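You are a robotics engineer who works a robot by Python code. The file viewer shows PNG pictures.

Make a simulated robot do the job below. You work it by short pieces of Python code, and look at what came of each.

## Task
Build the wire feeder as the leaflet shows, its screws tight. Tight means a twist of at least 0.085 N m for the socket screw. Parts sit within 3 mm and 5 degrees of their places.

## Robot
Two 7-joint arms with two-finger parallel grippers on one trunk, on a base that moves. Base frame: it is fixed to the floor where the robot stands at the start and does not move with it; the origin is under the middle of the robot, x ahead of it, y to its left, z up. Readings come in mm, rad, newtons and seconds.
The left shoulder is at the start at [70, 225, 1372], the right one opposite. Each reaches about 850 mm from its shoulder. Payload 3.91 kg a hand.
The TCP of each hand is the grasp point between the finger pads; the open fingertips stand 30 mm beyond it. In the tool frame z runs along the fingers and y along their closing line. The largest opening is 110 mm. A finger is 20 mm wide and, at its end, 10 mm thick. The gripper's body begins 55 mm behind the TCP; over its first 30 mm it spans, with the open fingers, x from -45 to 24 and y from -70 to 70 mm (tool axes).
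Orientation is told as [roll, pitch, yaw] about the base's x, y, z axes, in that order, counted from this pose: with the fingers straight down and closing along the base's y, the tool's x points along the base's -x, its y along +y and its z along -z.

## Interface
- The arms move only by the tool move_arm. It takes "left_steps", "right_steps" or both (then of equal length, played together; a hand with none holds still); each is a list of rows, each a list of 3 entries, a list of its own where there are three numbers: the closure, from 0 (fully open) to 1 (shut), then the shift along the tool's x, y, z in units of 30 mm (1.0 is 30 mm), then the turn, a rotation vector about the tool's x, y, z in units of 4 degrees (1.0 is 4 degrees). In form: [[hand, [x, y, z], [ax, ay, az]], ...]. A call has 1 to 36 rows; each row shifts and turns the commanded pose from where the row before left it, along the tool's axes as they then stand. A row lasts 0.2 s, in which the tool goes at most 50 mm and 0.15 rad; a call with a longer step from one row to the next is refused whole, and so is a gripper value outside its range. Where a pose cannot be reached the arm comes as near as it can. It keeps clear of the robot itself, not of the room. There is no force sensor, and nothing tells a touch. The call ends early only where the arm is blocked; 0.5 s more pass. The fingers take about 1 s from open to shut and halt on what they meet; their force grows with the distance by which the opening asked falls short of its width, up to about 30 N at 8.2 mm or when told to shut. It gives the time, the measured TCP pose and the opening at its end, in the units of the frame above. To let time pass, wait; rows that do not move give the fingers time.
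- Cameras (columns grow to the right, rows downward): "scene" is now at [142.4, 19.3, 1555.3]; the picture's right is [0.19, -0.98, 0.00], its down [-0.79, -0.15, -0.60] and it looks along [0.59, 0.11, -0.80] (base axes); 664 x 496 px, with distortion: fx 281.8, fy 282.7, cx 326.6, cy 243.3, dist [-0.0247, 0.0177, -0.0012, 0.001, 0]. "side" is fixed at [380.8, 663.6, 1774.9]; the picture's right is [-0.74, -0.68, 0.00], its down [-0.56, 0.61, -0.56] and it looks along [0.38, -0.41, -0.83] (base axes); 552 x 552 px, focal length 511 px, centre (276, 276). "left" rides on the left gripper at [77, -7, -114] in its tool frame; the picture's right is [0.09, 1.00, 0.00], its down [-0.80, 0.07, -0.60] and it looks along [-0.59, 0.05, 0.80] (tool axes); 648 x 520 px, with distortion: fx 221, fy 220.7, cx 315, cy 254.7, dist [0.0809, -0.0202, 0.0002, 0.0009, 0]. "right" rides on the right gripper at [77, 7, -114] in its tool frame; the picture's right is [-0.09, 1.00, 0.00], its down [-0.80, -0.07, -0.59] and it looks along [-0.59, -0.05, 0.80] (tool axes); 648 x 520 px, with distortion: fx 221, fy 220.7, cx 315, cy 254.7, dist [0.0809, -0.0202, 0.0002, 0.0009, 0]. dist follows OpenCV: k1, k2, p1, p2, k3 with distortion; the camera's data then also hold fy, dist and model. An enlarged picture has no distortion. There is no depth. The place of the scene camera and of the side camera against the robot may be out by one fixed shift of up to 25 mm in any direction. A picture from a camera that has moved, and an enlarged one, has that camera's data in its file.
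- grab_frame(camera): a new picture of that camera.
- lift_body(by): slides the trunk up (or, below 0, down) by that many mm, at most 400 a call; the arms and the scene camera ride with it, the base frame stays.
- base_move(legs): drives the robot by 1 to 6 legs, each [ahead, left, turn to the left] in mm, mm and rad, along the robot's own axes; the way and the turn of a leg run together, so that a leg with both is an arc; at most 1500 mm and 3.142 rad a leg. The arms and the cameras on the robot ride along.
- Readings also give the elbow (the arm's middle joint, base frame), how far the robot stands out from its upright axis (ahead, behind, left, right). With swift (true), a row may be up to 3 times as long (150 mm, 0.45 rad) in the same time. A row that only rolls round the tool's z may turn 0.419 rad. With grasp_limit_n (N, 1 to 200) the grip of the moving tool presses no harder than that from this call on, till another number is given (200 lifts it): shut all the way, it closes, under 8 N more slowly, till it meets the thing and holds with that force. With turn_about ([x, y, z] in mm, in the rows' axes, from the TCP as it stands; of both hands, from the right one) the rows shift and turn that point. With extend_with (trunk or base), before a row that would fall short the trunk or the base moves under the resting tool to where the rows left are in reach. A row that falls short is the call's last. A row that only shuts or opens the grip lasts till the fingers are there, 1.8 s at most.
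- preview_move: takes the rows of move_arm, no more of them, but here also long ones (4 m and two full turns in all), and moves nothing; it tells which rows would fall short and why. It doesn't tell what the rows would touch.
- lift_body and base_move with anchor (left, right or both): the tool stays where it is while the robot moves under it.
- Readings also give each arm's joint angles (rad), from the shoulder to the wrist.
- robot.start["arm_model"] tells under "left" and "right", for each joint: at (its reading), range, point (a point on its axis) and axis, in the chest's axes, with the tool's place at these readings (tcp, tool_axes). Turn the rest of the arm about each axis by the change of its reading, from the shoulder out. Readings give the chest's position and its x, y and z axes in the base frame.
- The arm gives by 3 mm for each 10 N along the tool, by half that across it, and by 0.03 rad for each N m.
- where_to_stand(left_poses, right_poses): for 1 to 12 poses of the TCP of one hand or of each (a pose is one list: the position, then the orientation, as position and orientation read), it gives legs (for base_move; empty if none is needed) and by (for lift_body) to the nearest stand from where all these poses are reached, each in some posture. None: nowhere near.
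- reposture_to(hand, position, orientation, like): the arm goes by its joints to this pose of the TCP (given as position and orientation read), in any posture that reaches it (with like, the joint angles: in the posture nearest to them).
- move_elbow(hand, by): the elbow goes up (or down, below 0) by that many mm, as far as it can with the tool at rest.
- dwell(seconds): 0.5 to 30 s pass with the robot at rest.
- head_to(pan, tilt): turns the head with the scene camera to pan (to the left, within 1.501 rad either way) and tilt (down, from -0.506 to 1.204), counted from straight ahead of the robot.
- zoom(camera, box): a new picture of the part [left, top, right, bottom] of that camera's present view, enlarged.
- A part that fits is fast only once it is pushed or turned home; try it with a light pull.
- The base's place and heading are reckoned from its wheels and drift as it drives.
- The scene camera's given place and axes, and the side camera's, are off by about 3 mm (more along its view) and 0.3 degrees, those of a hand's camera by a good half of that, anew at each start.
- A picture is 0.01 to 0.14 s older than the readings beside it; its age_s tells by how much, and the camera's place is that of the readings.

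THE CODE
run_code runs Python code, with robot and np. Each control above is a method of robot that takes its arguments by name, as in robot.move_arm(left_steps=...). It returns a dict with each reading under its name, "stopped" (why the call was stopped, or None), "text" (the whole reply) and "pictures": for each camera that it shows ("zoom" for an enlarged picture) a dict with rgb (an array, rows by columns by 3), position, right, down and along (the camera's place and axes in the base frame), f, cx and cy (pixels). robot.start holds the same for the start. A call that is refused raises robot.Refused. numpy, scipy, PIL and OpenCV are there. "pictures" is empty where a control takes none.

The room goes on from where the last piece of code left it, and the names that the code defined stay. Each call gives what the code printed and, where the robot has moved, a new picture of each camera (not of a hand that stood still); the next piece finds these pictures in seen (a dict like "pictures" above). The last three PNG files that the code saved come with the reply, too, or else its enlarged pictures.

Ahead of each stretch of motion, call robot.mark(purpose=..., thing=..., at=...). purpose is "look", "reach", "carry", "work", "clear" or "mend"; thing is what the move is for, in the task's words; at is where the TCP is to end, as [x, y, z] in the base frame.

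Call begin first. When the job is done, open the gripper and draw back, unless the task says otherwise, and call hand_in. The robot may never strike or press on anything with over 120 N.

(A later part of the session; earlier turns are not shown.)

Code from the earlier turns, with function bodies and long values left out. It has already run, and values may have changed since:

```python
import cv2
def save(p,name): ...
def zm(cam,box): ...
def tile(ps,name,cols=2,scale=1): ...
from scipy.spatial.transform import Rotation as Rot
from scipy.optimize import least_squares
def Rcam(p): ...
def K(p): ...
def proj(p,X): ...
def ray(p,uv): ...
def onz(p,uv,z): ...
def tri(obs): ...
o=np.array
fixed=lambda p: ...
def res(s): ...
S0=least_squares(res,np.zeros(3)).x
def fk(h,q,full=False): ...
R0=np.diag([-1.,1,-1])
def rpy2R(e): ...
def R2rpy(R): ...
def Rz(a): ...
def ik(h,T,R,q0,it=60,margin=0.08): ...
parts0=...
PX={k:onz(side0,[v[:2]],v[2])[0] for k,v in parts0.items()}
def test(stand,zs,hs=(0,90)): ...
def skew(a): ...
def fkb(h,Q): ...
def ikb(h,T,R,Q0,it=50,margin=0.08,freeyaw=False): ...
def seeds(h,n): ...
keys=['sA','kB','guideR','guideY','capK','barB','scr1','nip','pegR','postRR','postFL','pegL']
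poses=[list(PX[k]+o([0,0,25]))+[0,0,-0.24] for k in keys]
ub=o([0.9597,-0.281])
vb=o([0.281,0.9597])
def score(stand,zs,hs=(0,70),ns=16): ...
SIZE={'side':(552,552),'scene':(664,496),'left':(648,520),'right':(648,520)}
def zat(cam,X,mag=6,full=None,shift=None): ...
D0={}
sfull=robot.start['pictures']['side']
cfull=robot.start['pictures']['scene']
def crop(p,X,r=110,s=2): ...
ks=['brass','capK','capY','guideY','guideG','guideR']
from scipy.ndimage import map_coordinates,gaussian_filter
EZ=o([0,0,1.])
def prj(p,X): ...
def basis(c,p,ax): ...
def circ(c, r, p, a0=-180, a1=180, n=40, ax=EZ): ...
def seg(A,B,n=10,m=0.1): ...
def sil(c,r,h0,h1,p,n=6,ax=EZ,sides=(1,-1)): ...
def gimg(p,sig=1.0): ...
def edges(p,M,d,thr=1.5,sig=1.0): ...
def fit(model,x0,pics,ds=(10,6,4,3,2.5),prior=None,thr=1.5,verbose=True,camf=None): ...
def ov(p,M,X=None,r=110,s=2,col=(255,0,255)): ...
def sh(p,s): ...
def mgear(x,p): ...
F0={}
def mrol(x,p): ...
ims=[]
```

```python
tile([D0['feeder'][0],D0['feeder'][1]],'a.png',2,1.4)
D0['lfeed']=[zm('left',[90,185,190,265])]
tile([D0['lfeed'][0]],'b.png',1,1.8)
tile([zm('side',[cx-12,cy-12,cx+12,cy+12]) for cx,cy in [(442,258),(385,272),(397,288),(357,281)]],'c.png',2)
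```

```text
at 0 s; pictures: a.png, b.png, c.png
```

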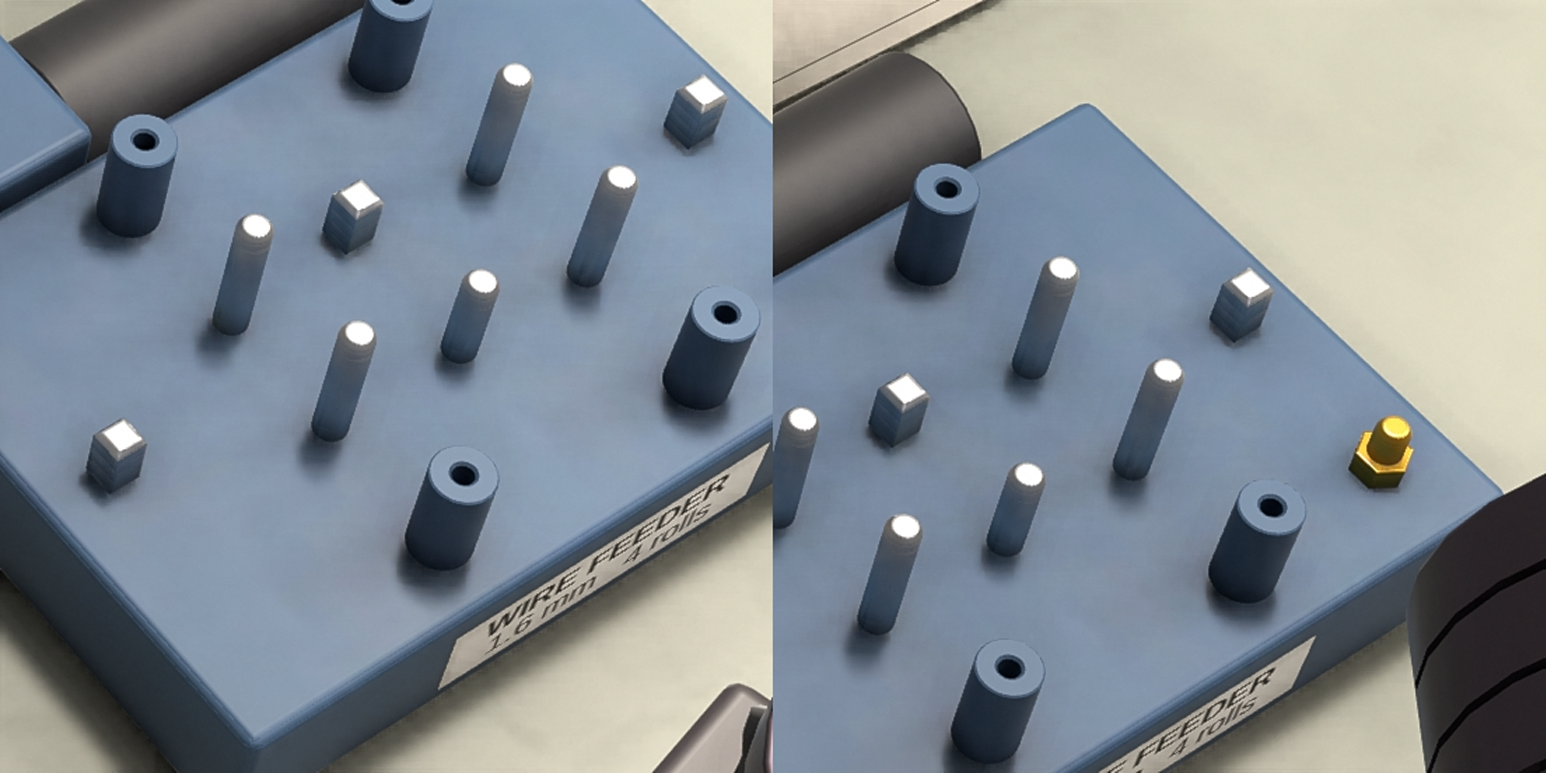

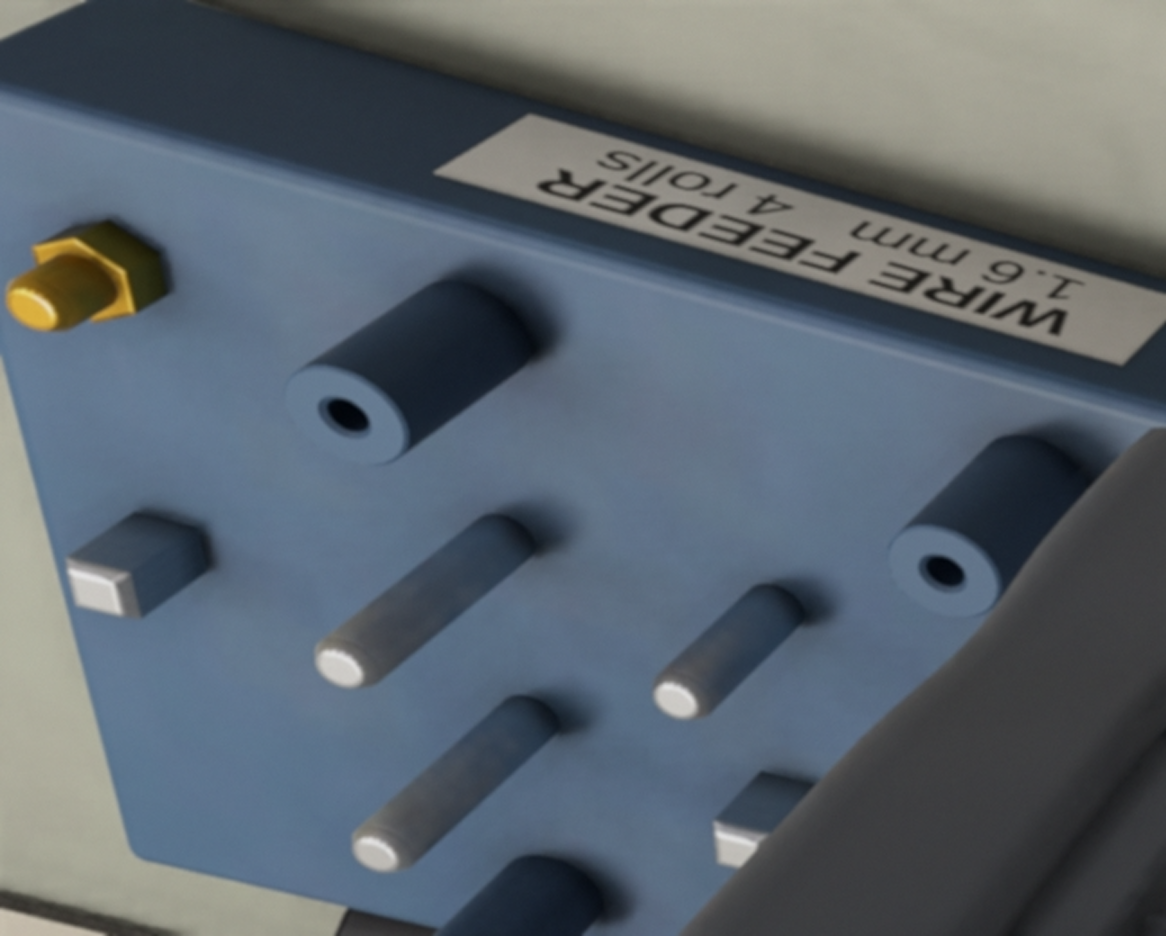

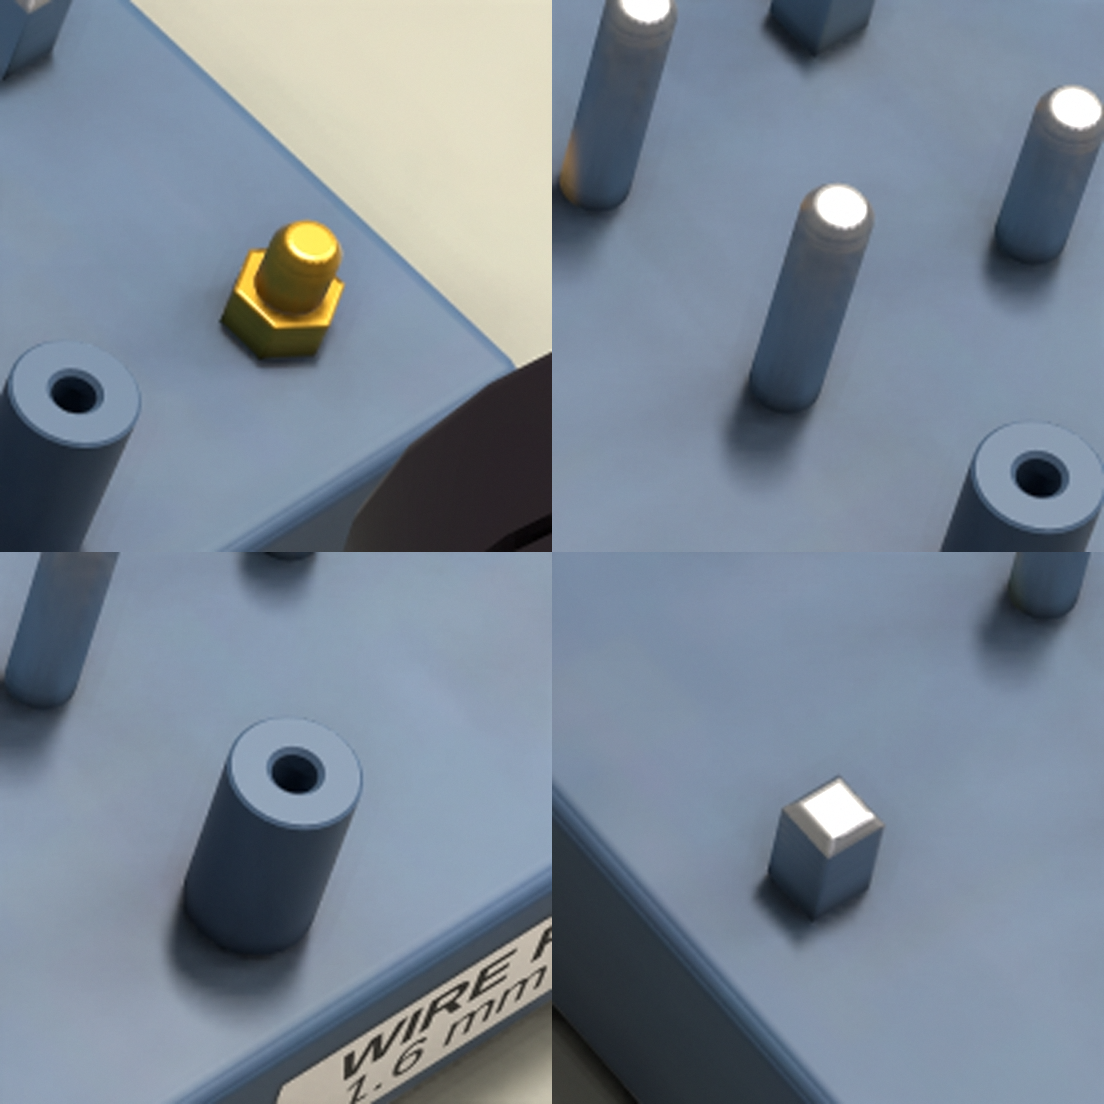

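```python
FN=['pa','pb','pf','ga','gb','gg','na','nb','hp','hc','hpost','hg','hn','rp','rt','rpost','rhole','sg','sgt']
FG=dict(zip(FN,[45,40.3,42.5,100,20,42,100,-38,48,34,34,18,20,5,3.5,10,3,5,3.6]))
def floc(G):
    pa,pb,pf=G['pa'],G['pb'],G['pf']
    return dict(C=(0,0,G['hc']),FL=(-pa,0,G['hp']),FR=(pa,0,G['hp']),RL=(-pa,pb,G['hp']),RR=(pa,pb,G['hp']),
      pFL=(-pa,-pf,G['hpost']),pFR=(pa,-pf,G['hpost']),pRL=(-pa,pb+pf,G['hpost']),pRR=(pa,pb+pf,G['hpost']),
      gY=(-G['ga'],G['gb'],G['hg']),gR=(G['ga'],G['gb'],G['hg']),gG=(0,G['gg'],G['hg']),nip=(G['na'],G['nb'],G['hn']))
def fR(pose):
    # columns: a (right), b (rear), up
    R=Rz(pose[3])@o([[0,1,0],[-1,0,0],[0,0,1.]])
    if len(pose)>4:R=Rot.from_rotvec([pose[4],pose[5],0]).as_matrix()@R
    return R
def fw(pose,v): return o(pose[:3])+fR(pose)@o(v,float)
def square(c,R,s,n=4,m=0.2):
    cs=[c+R@o([i*s,j*s,0]) for i,j in [(1,1),(-1,1),(-1,-1),(1,-1)]]
    return np.vstack([seg(cs[i],cs[(i+1)%4],n,m) for i in range(4)])
def mfeed(pose,G,p,names=None,bases=True):
    L=floc(G);R=fR(pose);ax=R[:,2];out=[]
    for k in names or L:
        c=fw(pose,L[k]);h=L[k][2]
        if k in('C','FL','FR','RL','RR'):
            out+=[circ(c,G['rt'],p,n=14,ax=ax)]
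            if bases:out+=[circ(c-ax*h,G['rp'],p,-70,70,6,ax),sil(c,G['rp'],-h,-4,p,5,ax)]
        elif k[0]=='p':
            out+=[circ(c,G['rpost']-.4,p,n=20,ax=ax)]
            if bases:out+=[circ(c-ax*h,G['rpost'],p,-70,70,8,ax),sil(c,G['rpost'],-h,-1,p,5,ax)]
        elif k[0]=='g': out+=[square(c,R,G['sgt'])]
        else: out+=[circ(c,G['rt']-.3,p,n=14,ax=ax)]
    return np.vstack(out)
FP=o([608.07,4.96,828,-0.235])
free=['pa','pb','pf','ga','gb','gg','na','nb','hp','hc','hpost','hg','hn','rp','rt','rpost','sgt']
pics=[D0['feeder'][0],D0['feeder'][1],D0['feeder'][2],D0['lfeed'][0]]
m=np.zeros((520,648),np.uint8);cv2.fillPoly(m,[o([[0,0],[647,0],[647,225],[370,519],[0,519]])],1);pics[3]['mask']=m>0
def mm(x,p): 
    G=dict(FG);G.update(zip(free,x[4:]));return mfeed(x[:4],G,p)
x0=np.r_[FP,[FG[k] for k in free]]
tile([ov(p,mm(x0,p),r=276,s=1.3) for p in pics],'a.png')
```

```text
at 0 s; pictures: a.png
```

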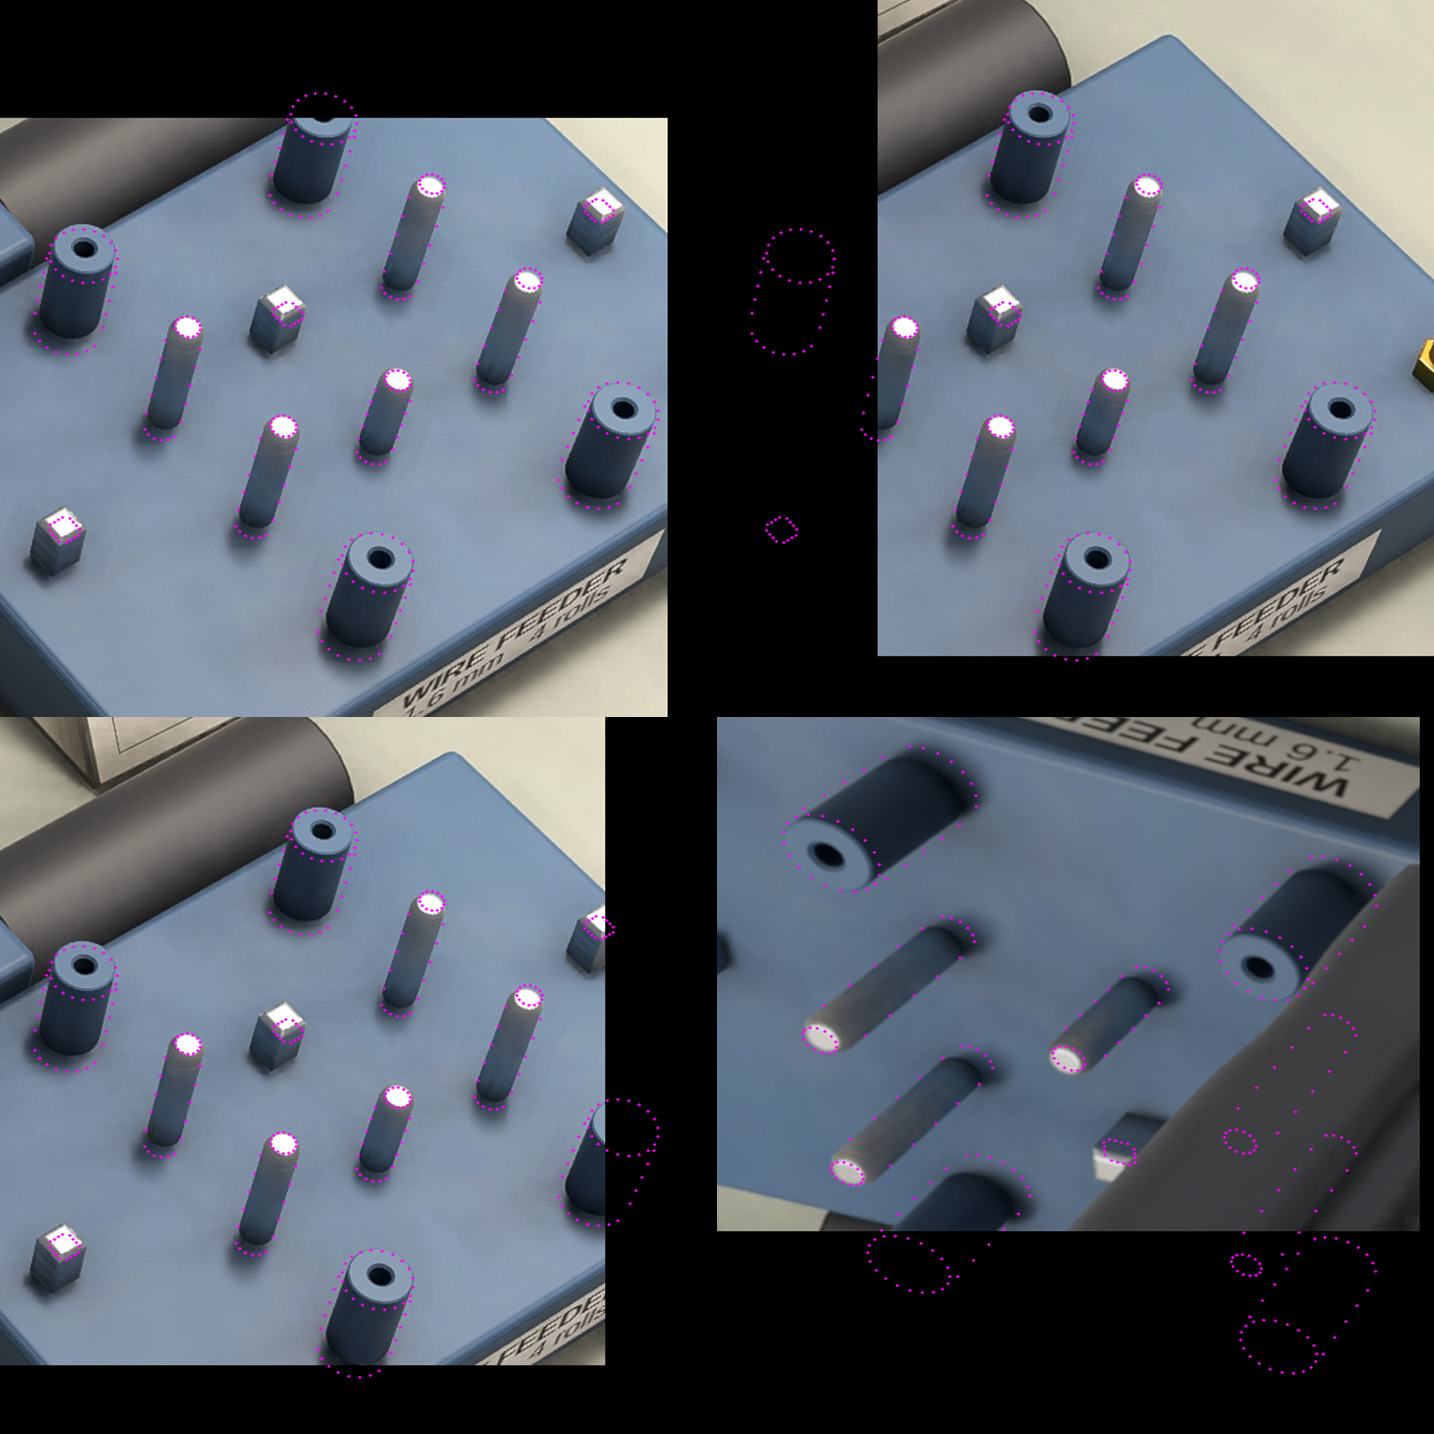

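```python
FG.update(hp=44,hc=30.5,hpost=31,hg=16,hn=17,rpost=9,gg=44,sgt=3.8);FP[2]=831.7
x0=np.r_[FP,[FG[k] for k in free],0,0,0]
def mm(x,p): 
    G=dict(FG);G.update(zip(free,x[4:]));return mfeed(x[:4],G,p)
cf=lambda x,i,p: sh(p,x[-3:]) if i==3 else p
for p in pics:gimg(p)
x=fit(mm,x0,pics,ds=(6,5,4,3,2.5,2.5),prior=[50]*(len(x0)-3)+[1,1,1],camf=cf)
print(dict(zip(free,x[4:].round(2))))
tile([ov(cf(x,i,p),mm(x,cf(x,i,p)),X=onz(p,[(p['rgb'].shape[1]/2,p['rgb'].shape[0]/2)],850)[0],r=300,s=1.2) for i,p in enumerate(pics)],'a.png')
```

```text
fit [606.77   8.91 837.79  -0.24  44.17  40.24  42.71 100.04  19.88  44.37  97.3  -37.27  42.22  30.33  31.33  17.3   19.06   4.86   3.42   8.72   3.62
   2.46  -0.23  -0.17] inl 1079/1456 med 0.21
{'pa': np.float64(44.17), 'pb': np.float64(40.24), 'pf': np.float64(42.71), 'ga': np.float64(100.04), 'gb': np.float64(19.88), 'gg': np.float64(44.37), 'na': np.float64(97.3), 'nb': np.float64(-37.27), 'hp': np.float64(42.22), 'hc': np.float64(30.33), 'hpost': np.float64(31.33), 'hg': np.float64(17.3), 'hn': np.float64(19.06), 'rp': np.float64(4.86), 'rt': np.float64(3.42), 'rpost': np.float64(8.72), 'sgt': np.float64(3.62)}
at 0 s; pictures: a.png
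```

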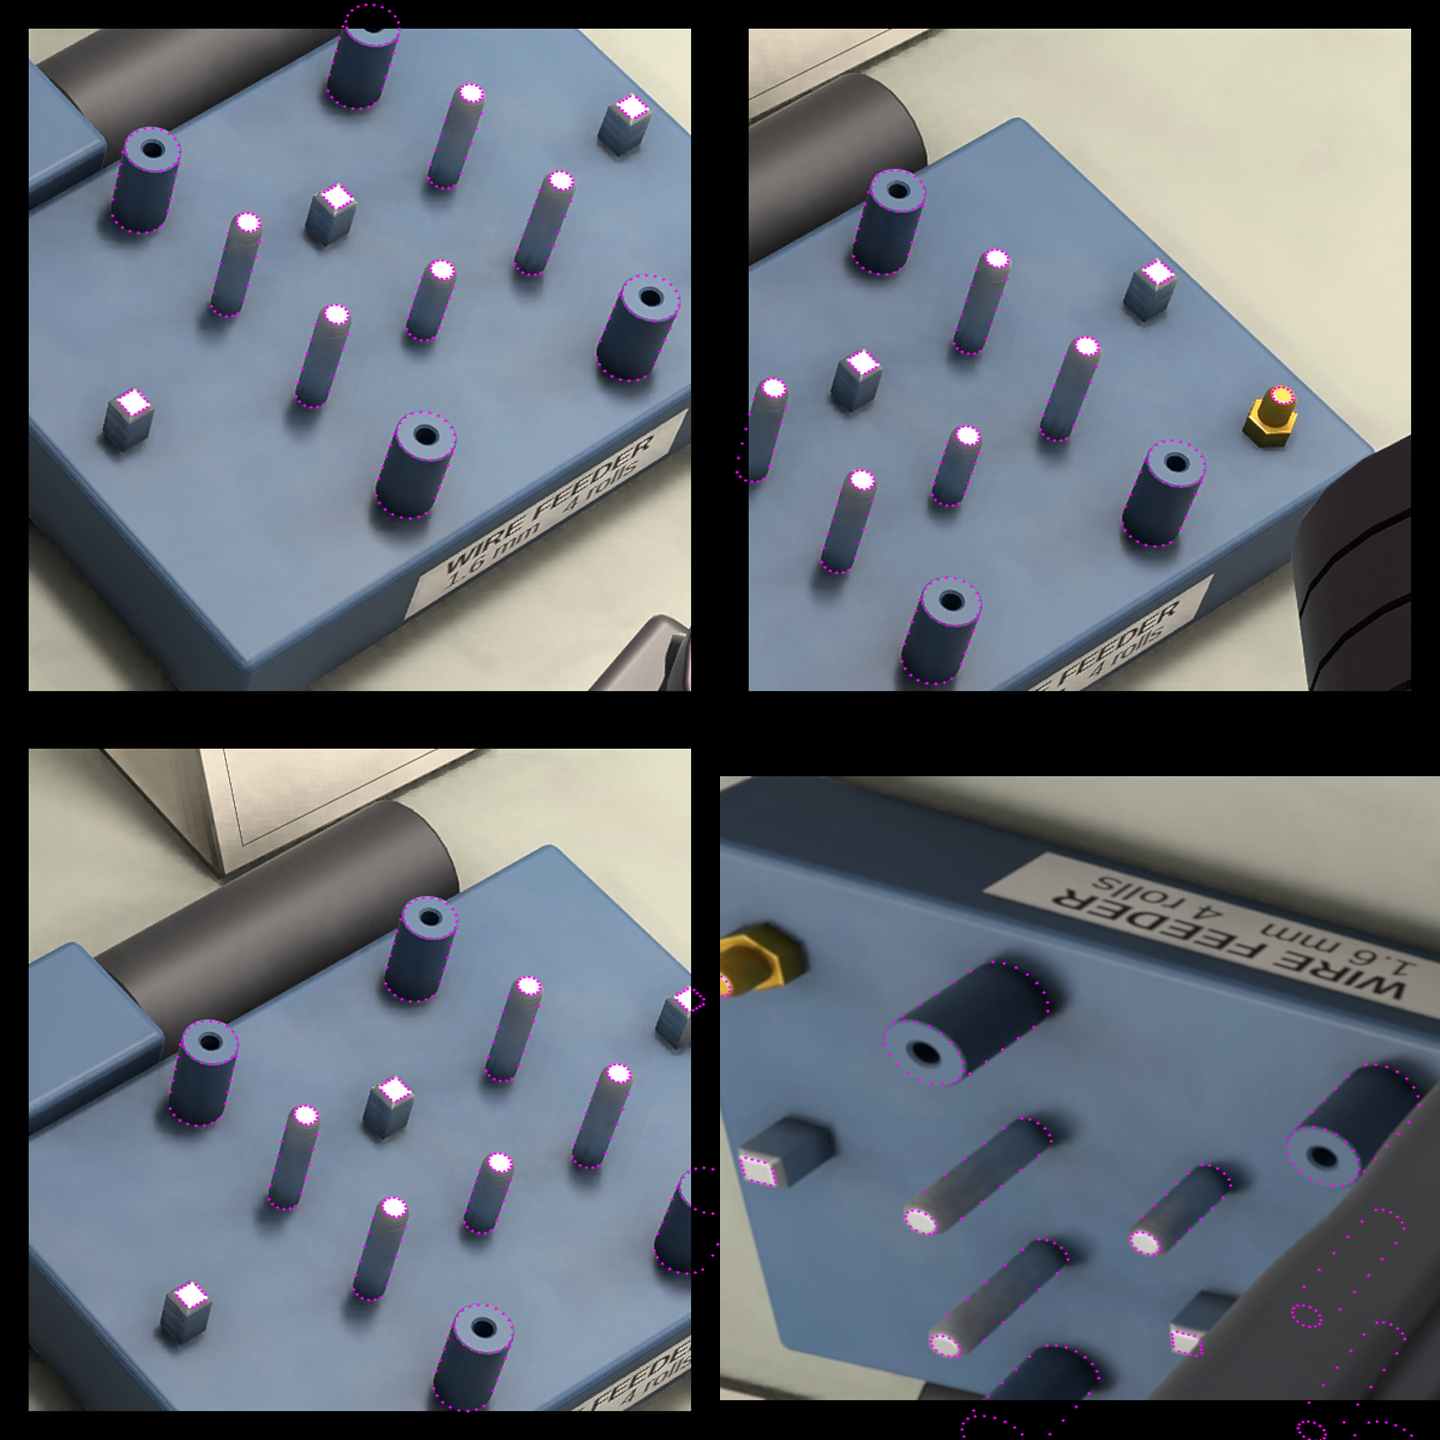

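```python
FG.update(zip(free,x[4:]));FP=x[:4].copy()
def polar(p,c,r0,r1,nr=60,na=1080):
    a=np.arange(na)*2*np.pi/na;r=np.linspace(r0,r1,nr)
    P=c+np.stack([np.outer(r,np.cos(a)),np.outer(r,np.sin(a)),np.zeros((nr,na))],-1)
    uv=prj(p,P.reshape(-1,3)).reshape(nr,na,2).astype(np.float32)
    return cv2.remap(p['rgb'],uv[...,0],uv[...,1],cv2.INTER_CUBIC)
ims=[]
for k,r0 in [('brass',20),('g1',16),('g2',16),('g3',16),('g4',16)]:
    im=polar(D0[k][0],F0[k][:3]-EZ*F0[k][5],r0,r0+8,161,1440);ims.append(im)
    g=im.astype(float).mean(2)[70:110].mean(0);Ff=np.abs(np.fft.rfft(g-g.mean()));print(k,np.argsort(-Ff[15:])[:3]+15)
tile(ims,'a.png',1)
def mcap(x,p):
    c=x[:3];return np.vstack([circ(c,x[3],p,n=24),circ(c-EZ*x[5],x[4],p,-100,100,20),sil(c,x[4],-x[6],-x[5],p),circ(c-EZ*x[6],x[4],p,-70,70,16)])
ims=[]
for k in ['capK','capY']:
    F0[k]=fit(mcap,np.r_[PX[k],7.5,10.5,3,19],D0[k]);ims+=[ov(p,mcap(F0[k],p),r=90) for p in D0[k]]
def mguide(x,p):
    c=x[:3];R=Rz(x[3]);out=[square(c,R,x[4],6,0.1)]
    for i in range(4):
        n=Rz(x[3]+i*np.pi/2);A=c+n@o([x[4],x[4],0]);B=c+n@o([x[4],-x[4],0]);vis=(p['position']-A)@n[:,0]>0
        vis2=(p['position']-A)@n[:,1]>0
        if vis: out.append(seg(A-EZ*x[5],B-EZ*x[5],6))
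        if vis or vis2: out.append(seg(A,A-EZ*x[5],6))
    return np.vstack(out)
def guess_guide(k,corners,z):
    p=D0[k][0];u,v=prj(p,PX[k])[0];C=onz(p,[(u-110+a/2,v-110+b/2) for a,b in corners],z);d=C[1]-C[0]
    return np.r_[C.mean(0),np.arctan2(d[1],d[0]),np.linalg.norm(d)/2,36]
F0['guideY']=guess_guide('guideY',[(321,89),(121,76),(79,277),(281,292)],828)
F0['guideG']=guess_guide('guideG',[(702-440,106),(537-440,162),(591-440,303),(755-440,243)],828)
F0['guideR']=guess_guide('guideR',[(1097-880,99),(1229-880,183),(1105-880,324),(969-880,235)],828)
for k in ['guideG','guideR']:
    F0[k]=fit(mguide,F0[k],D0[k],ds=(12,8,5,3,3));ims+=[ov(p,mguide(F0[k],p),r=120,s=1.5) for p in D0[k]]
k='guideY';F0[k][2]=829;F0[k]=fit(mguide,F0[k],D0[k][:1],prior=[9,9,.1,1,9,9]);ims+=[ov(D0[k][0],mguide(F0[k],D0[k][0]),r=120,s=1.5)]
tile(ims,'b.png',4)
```

```text
brass [36 35 37]
g1 [30 29 31]
g2 [30 29 31]
g3 [30 31 32]
g4 [30 31 29]
  fit [654.91 361.16 809.09   8.41  10.82   2.4   19.74] inl 85/144 med 0.36
  fit [880.13 195.1  806.62  10.82  10.73   0.15  16.52] inl 88/144 med 0.41
  fit [882.19 364.85 827.13   1.14  11.8   35.76] inl 75/108 med 0.34
  fit [949.38 545.9  829.56  -2.96  11.76  35.14] inl 87/108 med 0.30
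  fit [743.68 607.99 829.     0.67  11.75  35.36] inl 53/54 med 0.22
at 0 s; pictures: a.png, b.png
```

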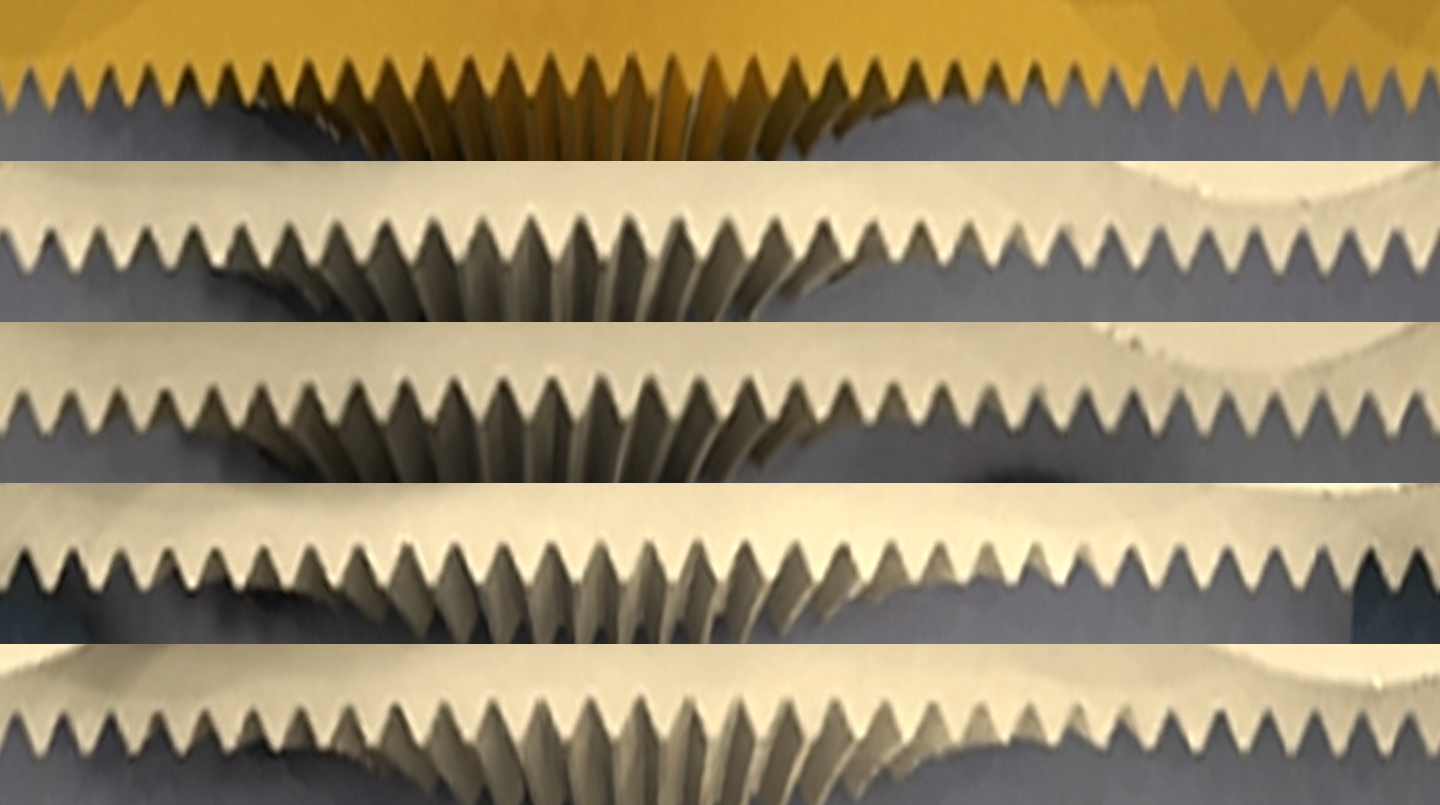

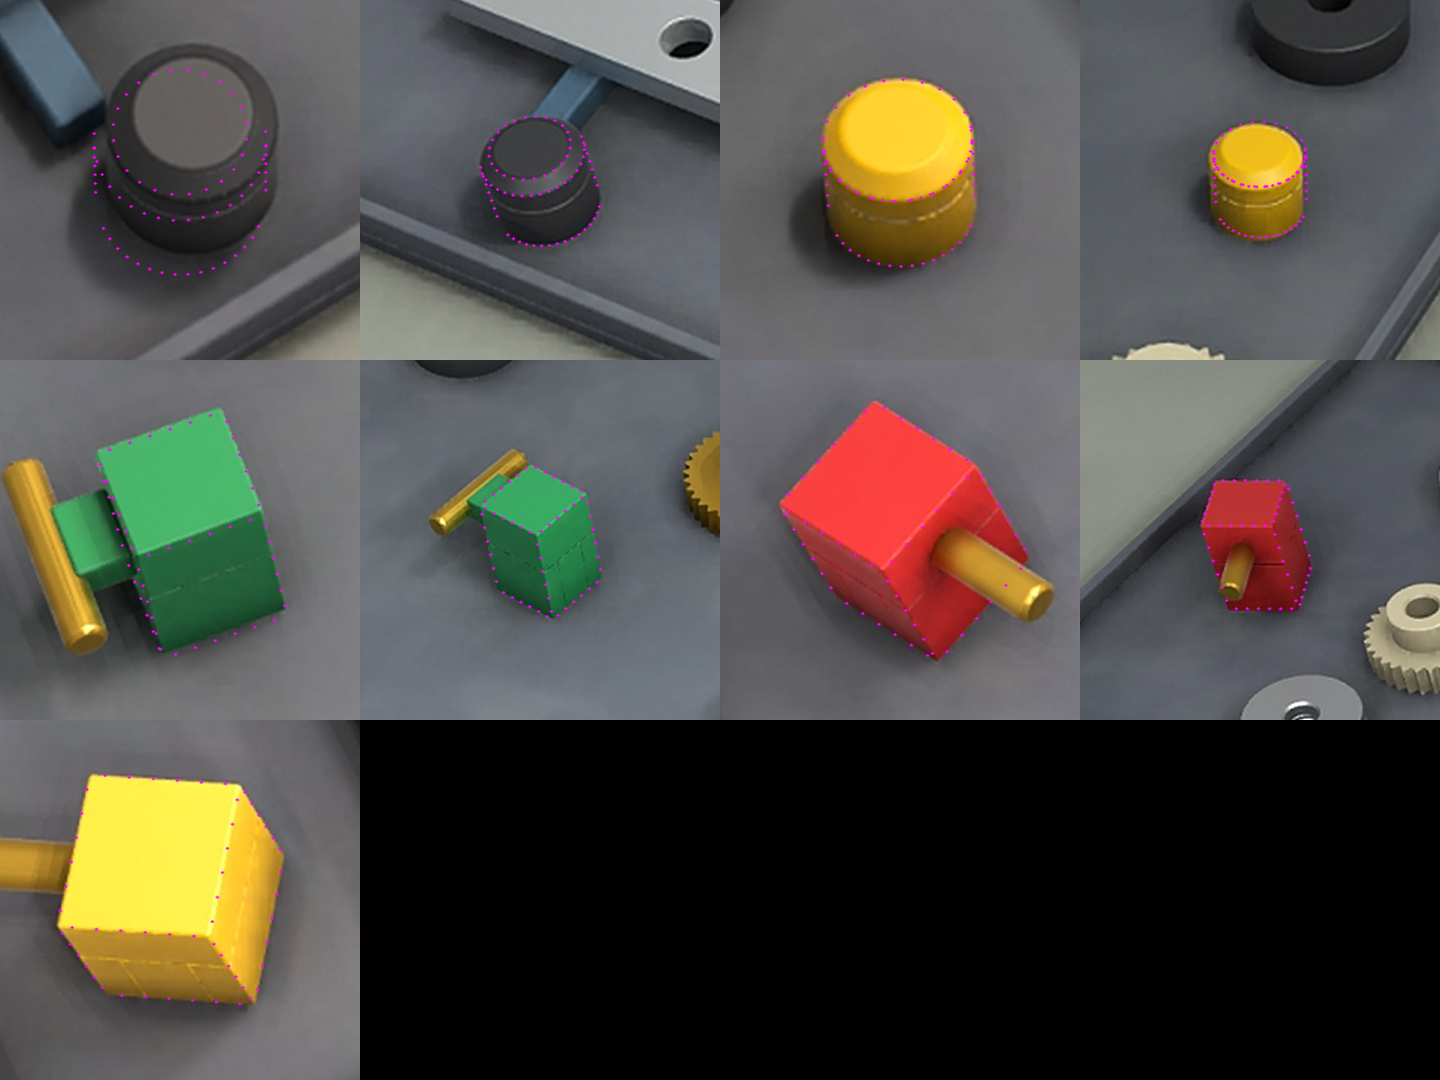

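```python
def rect(c,R,sx,sy,nx=10,ny=4,m=0.08):
    cs=[c+R@o([i*sx,j*sy,0]) for i,j in [(1,1),(-1,1),(-1,-1),(1,-1)]]
    return np.vstack([seg(cs[i],cs[(i+1)%4],nx if i%2==0 else ny,m) for i in range(4)])
def mbar(x,p):
    c=x[:3];R=Rz(x[3]);L,W,T,h1,h2,r1,r2=x[4:11];out=[rect(c,R,L,W)]
    for s in (1,-1):
        out+=[circ(c+R[:,0]*s*h1,r1,p,n=16),circ(c+R[:,0]*s*h2,r2,p,n=12)]
    s=np.sign((p['position']-c)@R[:,1]);out.append(seg(c+R@o([L,s*W,-T]),c+R@o([-L,s*W,-T]),14))
    return np.vstack(out)
D0['bars']=(zat('side',(716,314,808),5.5,sfull,S0),zat('scene',(716,314,808),6,cfull,S0))
ims=[]
for k in ['barA','barB']:
    F0[k]=fit(mbar,np.r_[PX[k],1.32,73,10.5,6,20.2,63,5.3,3.4],D0['bars']);ims+=[ov(p,mbar(F0[k],p),r=230,s=1.5) for p in D0['bars']]
tile(ims,'a.png')
def mscr(x,p):
    c=x[:3];return np.vstack([circ(c,x[3]-.3,p,100,260,10),sil(c,x[3],-x[4],0,p,4),circ(c-EZ*x[4],x[3],p,-70,70,10)])
D0['holder']=(zat('side',(822,505,815),5.5,sfull,S0),zat('scene',(822,505,815),6,cfull,S0))
ims=[]
for i in range(4):
    g=PX['scr1']+(PX['scr4']-PX['scr1'])*i/3+o([-1,0,2])
    F0['scr%d'%(i+1)]=fit(mscr,np.r_[g,5,6],D0['holder'],ds=(6,4,3,2));ims+=[ov(p,mscr(F0['scr%d'%(i+1)],p),r=40,s=4) for p in D0['holder']]
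tile(ims,'b.png',4)
tile([D0['key'][0],zm('right',[525,270,625,350])],'c.png')
```

```text
fit [744.98 303.42 806.23   1.31  74.19  11.88   0.21  20.29  63.32   5.43   3.37] inl 119/196 med 0.30
  fit [691.12 322.24 799.86   1.32  68.45  11.95   0.02  20.7   61.     5.41   0.  ] inl 138/196 med 0.30
  fit [838.35 570.47 818.53   4.72   6.03] inl 40/56 med 0.29
  fit [827.42 527.48 817.88   4.74   5.94] inl 40/56 med 0.34
  fit [816.37 484.48 817.29   4.83   5.59] inl 38/56 med 0.33
  fit [803.37 441.28 818.13   4.34   6.68] inl 36/56 med 0.26
at 0 s; pictures: a.png, b.png, c.png
```

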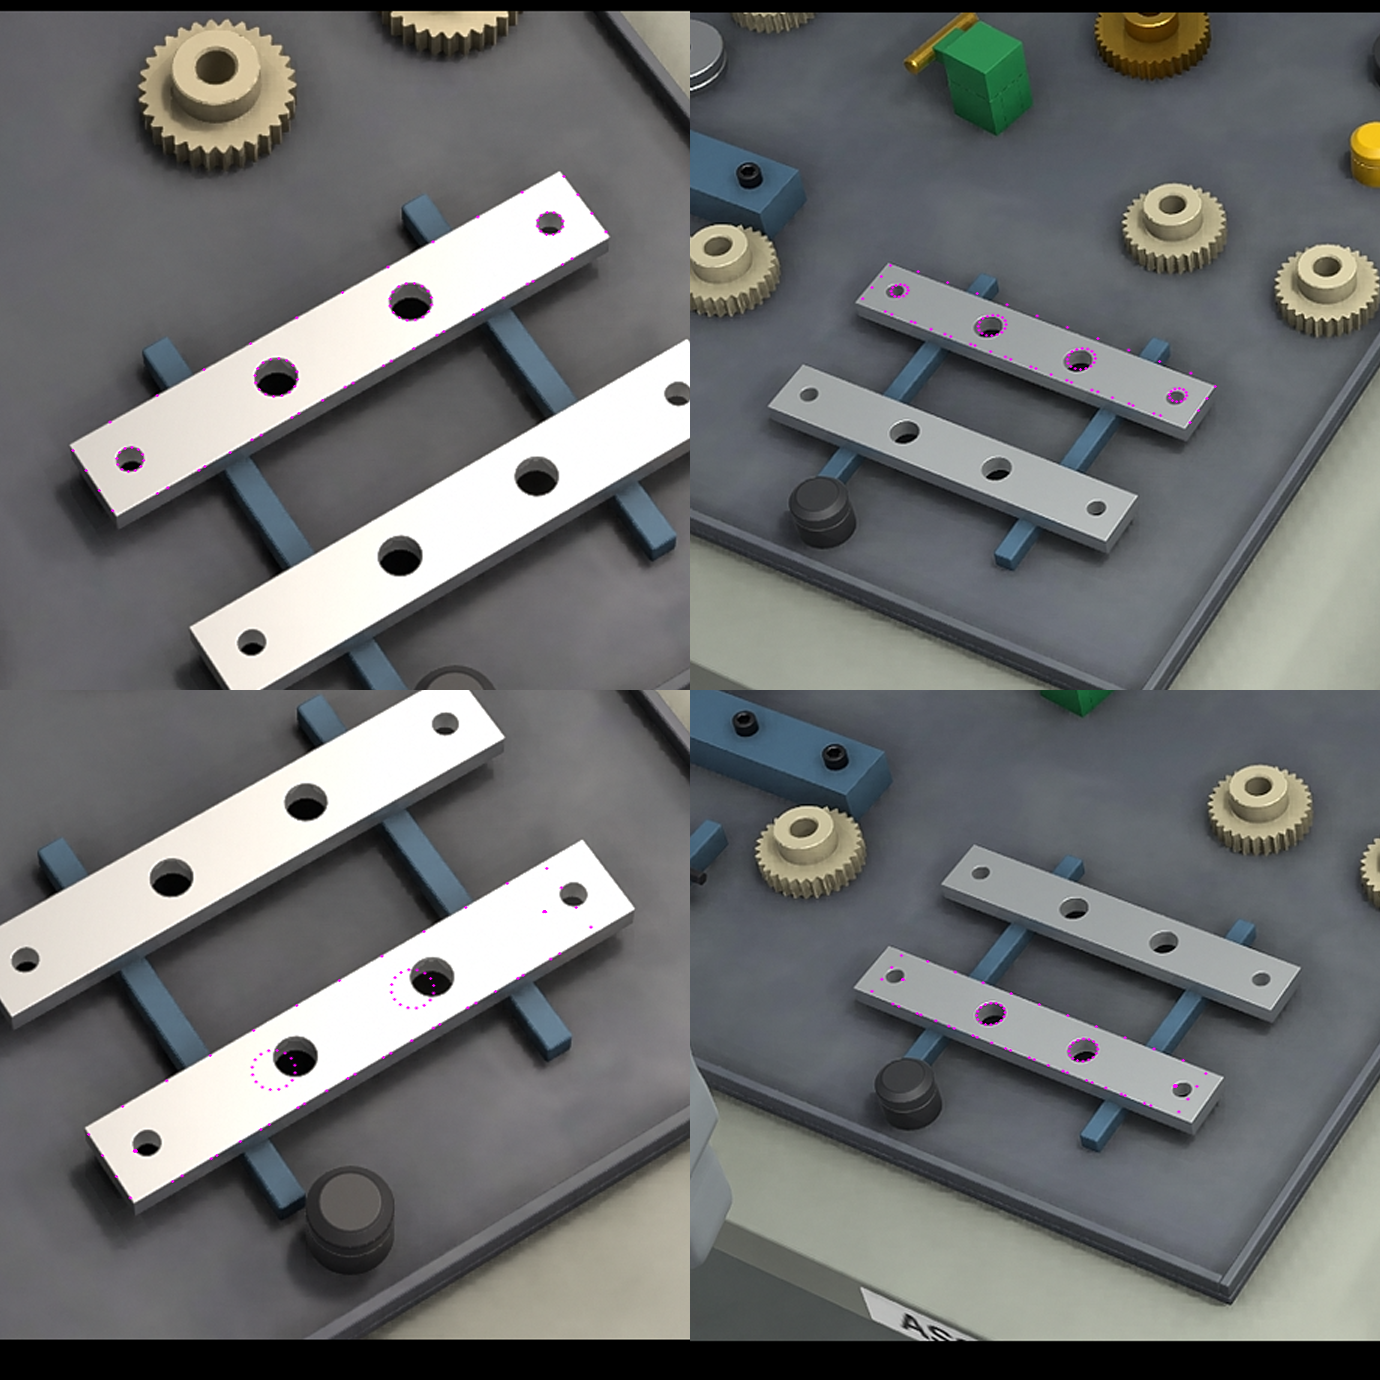

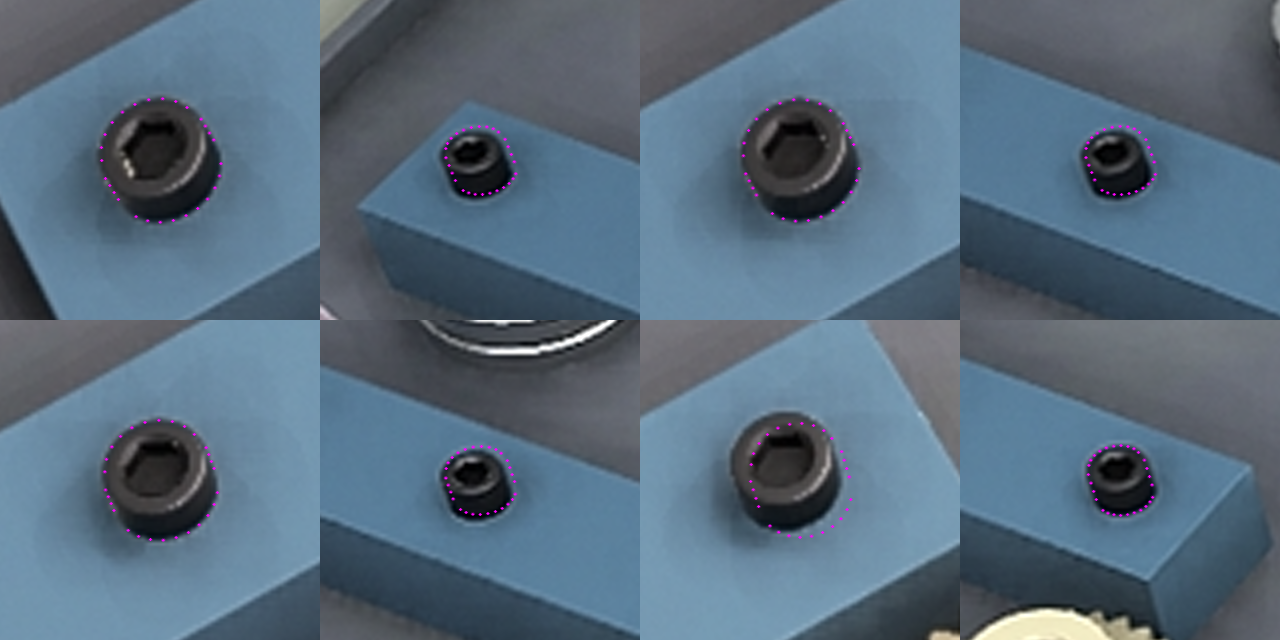

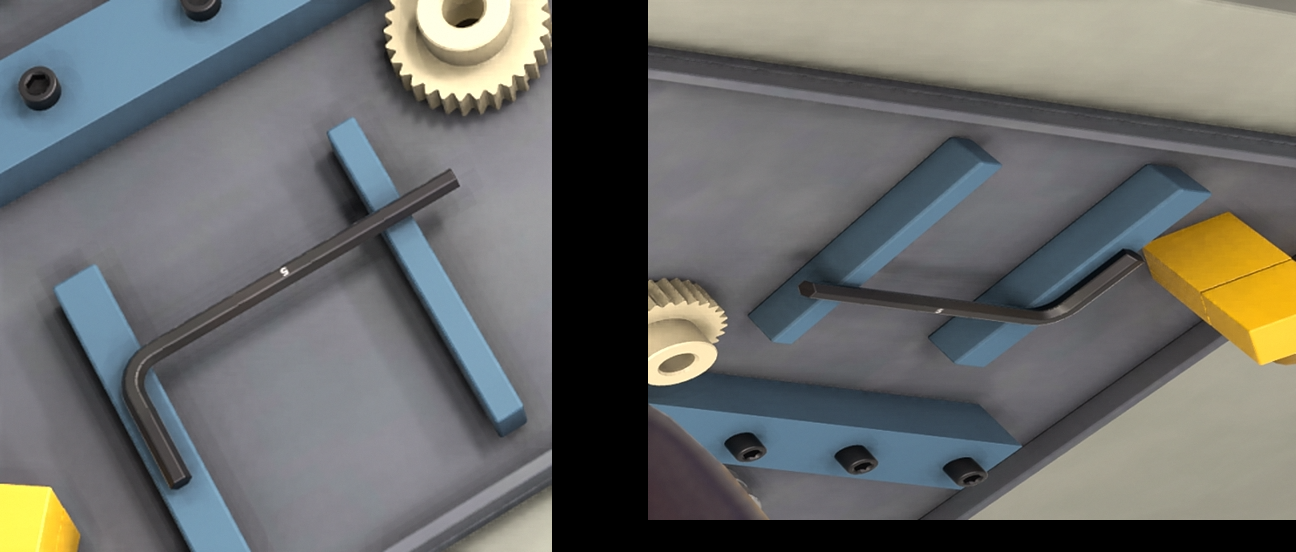

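```python
def show(r,keys=None):
    print(r['text'])
th=-0.902;V=o([[np.sin(th)/th,-(1-np.cos(th))/th],[(1-np.cos(th))/th,np.sin(th)/th]])
al=np.linalg.solve(V,[230+2.1,282+.3]);print(al)
robot.mark(purpose='reach',thing='parts tray and wire feeder base',at=[729,165,1125])
r=robot.base_move(legs=[[float(al[0]),float(al[1]),th]]);show(r)
```

```text
[ 88.829 367.572]
time_s: 3.3
left_position: [728.4, 158.9, 1125.1]
left_orientation: [-0.002, 0.001, -0.895]
left_width: 110.0
left_joint angles: [-0.595, 2.154, 0.435, 2.115, -1.115, 0.281, 2.477]
left_elbow: [710.9, 426.0, 1506.4]
right_position: [473.0, -12.5, 1014.7]
right_orientation: [-0.002, 0.001, -0.896]
right_width: 109.5
right_joint angles: [0.051, -0.079, -0.625, 1.909, -0.084, -1.997, 0.703]
right_elbow: [143.3, 76.7, 1077.4]
trunk travel left (down, up): [-867.0, 73.0]
robot x, y, heading: [230.4, 274.4, -0.893]
stands out: [455.0, 265.0, 555.0, 284.0]
chest position: [234.0, 271.3, 1373.3]
chest axes: [[0.6256, -0.7801, -0.003], [0.7801, 0.6256, -0.002], [0.0034, -0.0011, 1.0]]
head pan, tilt: [0.187, 0.923]
at 3 s; pictures: scene, right, left, side
```

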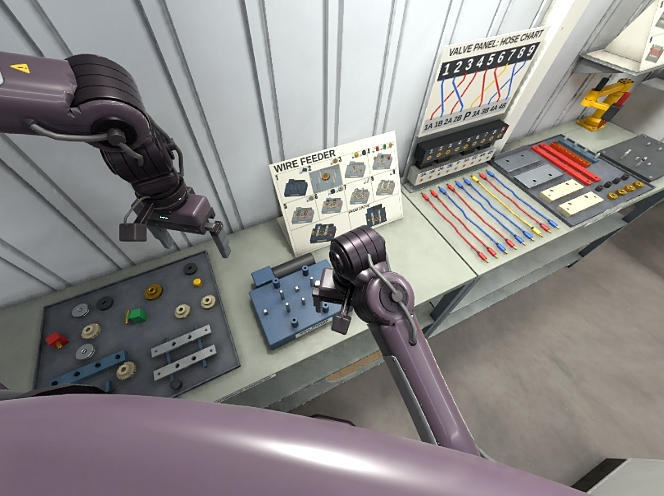

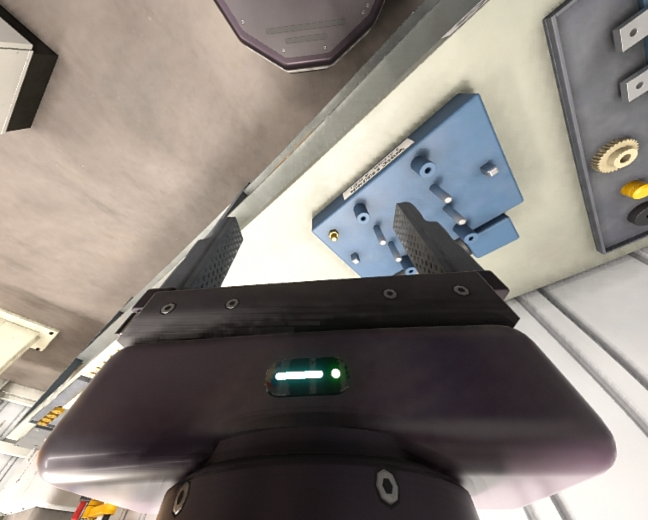

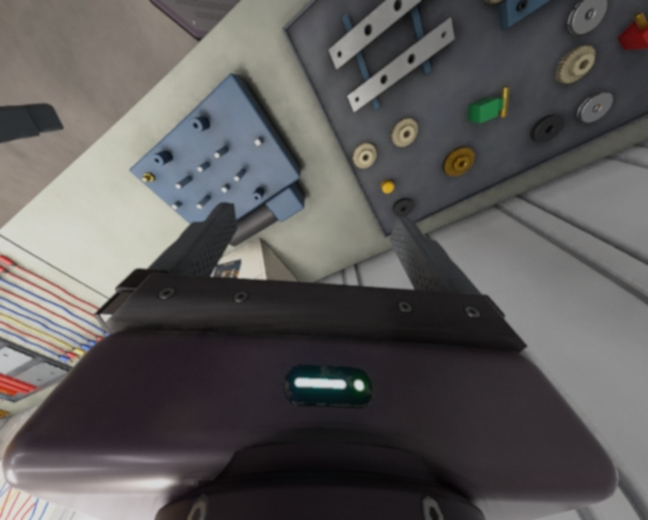

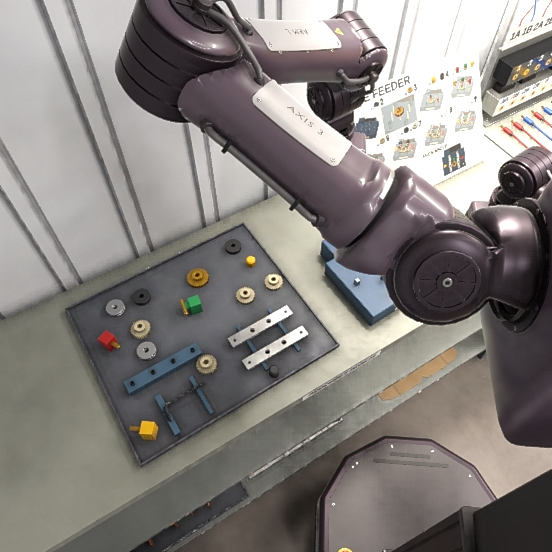

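```python
ST=r
def tool(r,h): return o(r[h+'_position'],float),rpy2R(r[h+'_orientation'])
for rr in (robot.start,r):
  for h in ('left','right'):
    T,R=tool(rr,h);p=rr['pictures'][h] if h in rr['pictures'] else seen[h]
    print(h,R.T@(p['position']-T),(Rcam(p)@R).round(4).tolist())
g=robot.grab_frame(camera='left');print(g['text']);print(g.keys())
V1={}
V1['Lfeed']=[zat('left',fw(FP,(a,b,25)),5) for a,b in [(-30,20),(40,0)]]
V1['Rfeed']=[zat('right',fw(FP,(a,b,25)),4) for a,b in [(-40,0),(60,-10)]]
V1['Sfeed']=[zat('scene',fw(FP,(0,20,25)),6,shift=S0)]
for k in ['brass','g1','g2','g4','kA','sA','sB','guideG','capY','kB','barA']:V1[k]=zat('left',F0[k][:3],6)
tile([ov(p,mfeed(FP,FG,p),r=300,s=1.1) for p in V1['Lfeed']+V1['Rfeed'][:1]+V1['Sfeed']],'a.png')
tile([ov(V1[k],mgear(F0[k],V1[k]),r=150,s=1.5) for k in ['brass','g1','g2','g4','kA','sA']],'b.png',3)
```

```text
left [  77.415   -6.746 -115.203] [[0.0878, 0.9961, -0.0011], [-0.8007, 0.0699, -0.595], [-0.5926, 0.0531, 0.8037]]
right [  76.642    6.486 -113.977] [[-0.086, 0.9963, -0.0009], [-0.8001, -0.0697, -0.5958], [-0.5936, -0.0505, 0.8031]]
left [  76.616   -5.805 -116.012] [[0.0895, 0.996, 0.0007], [-0.8012, 0.0724, -0.594], [-0.5917, 0.0526, 0.8044]]
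right [  77.701    8.442 -114.739] [[-0.0873, 0.9962, -0.0005], [-0.8016, -0.0705, -0.5937], [-0.5915, -0.0514, 0.8047]]
taken
dict_keys(['stopped', 'text', 'taken', 'pictures'])
at 3 s; pictures: a.png, b.png
```

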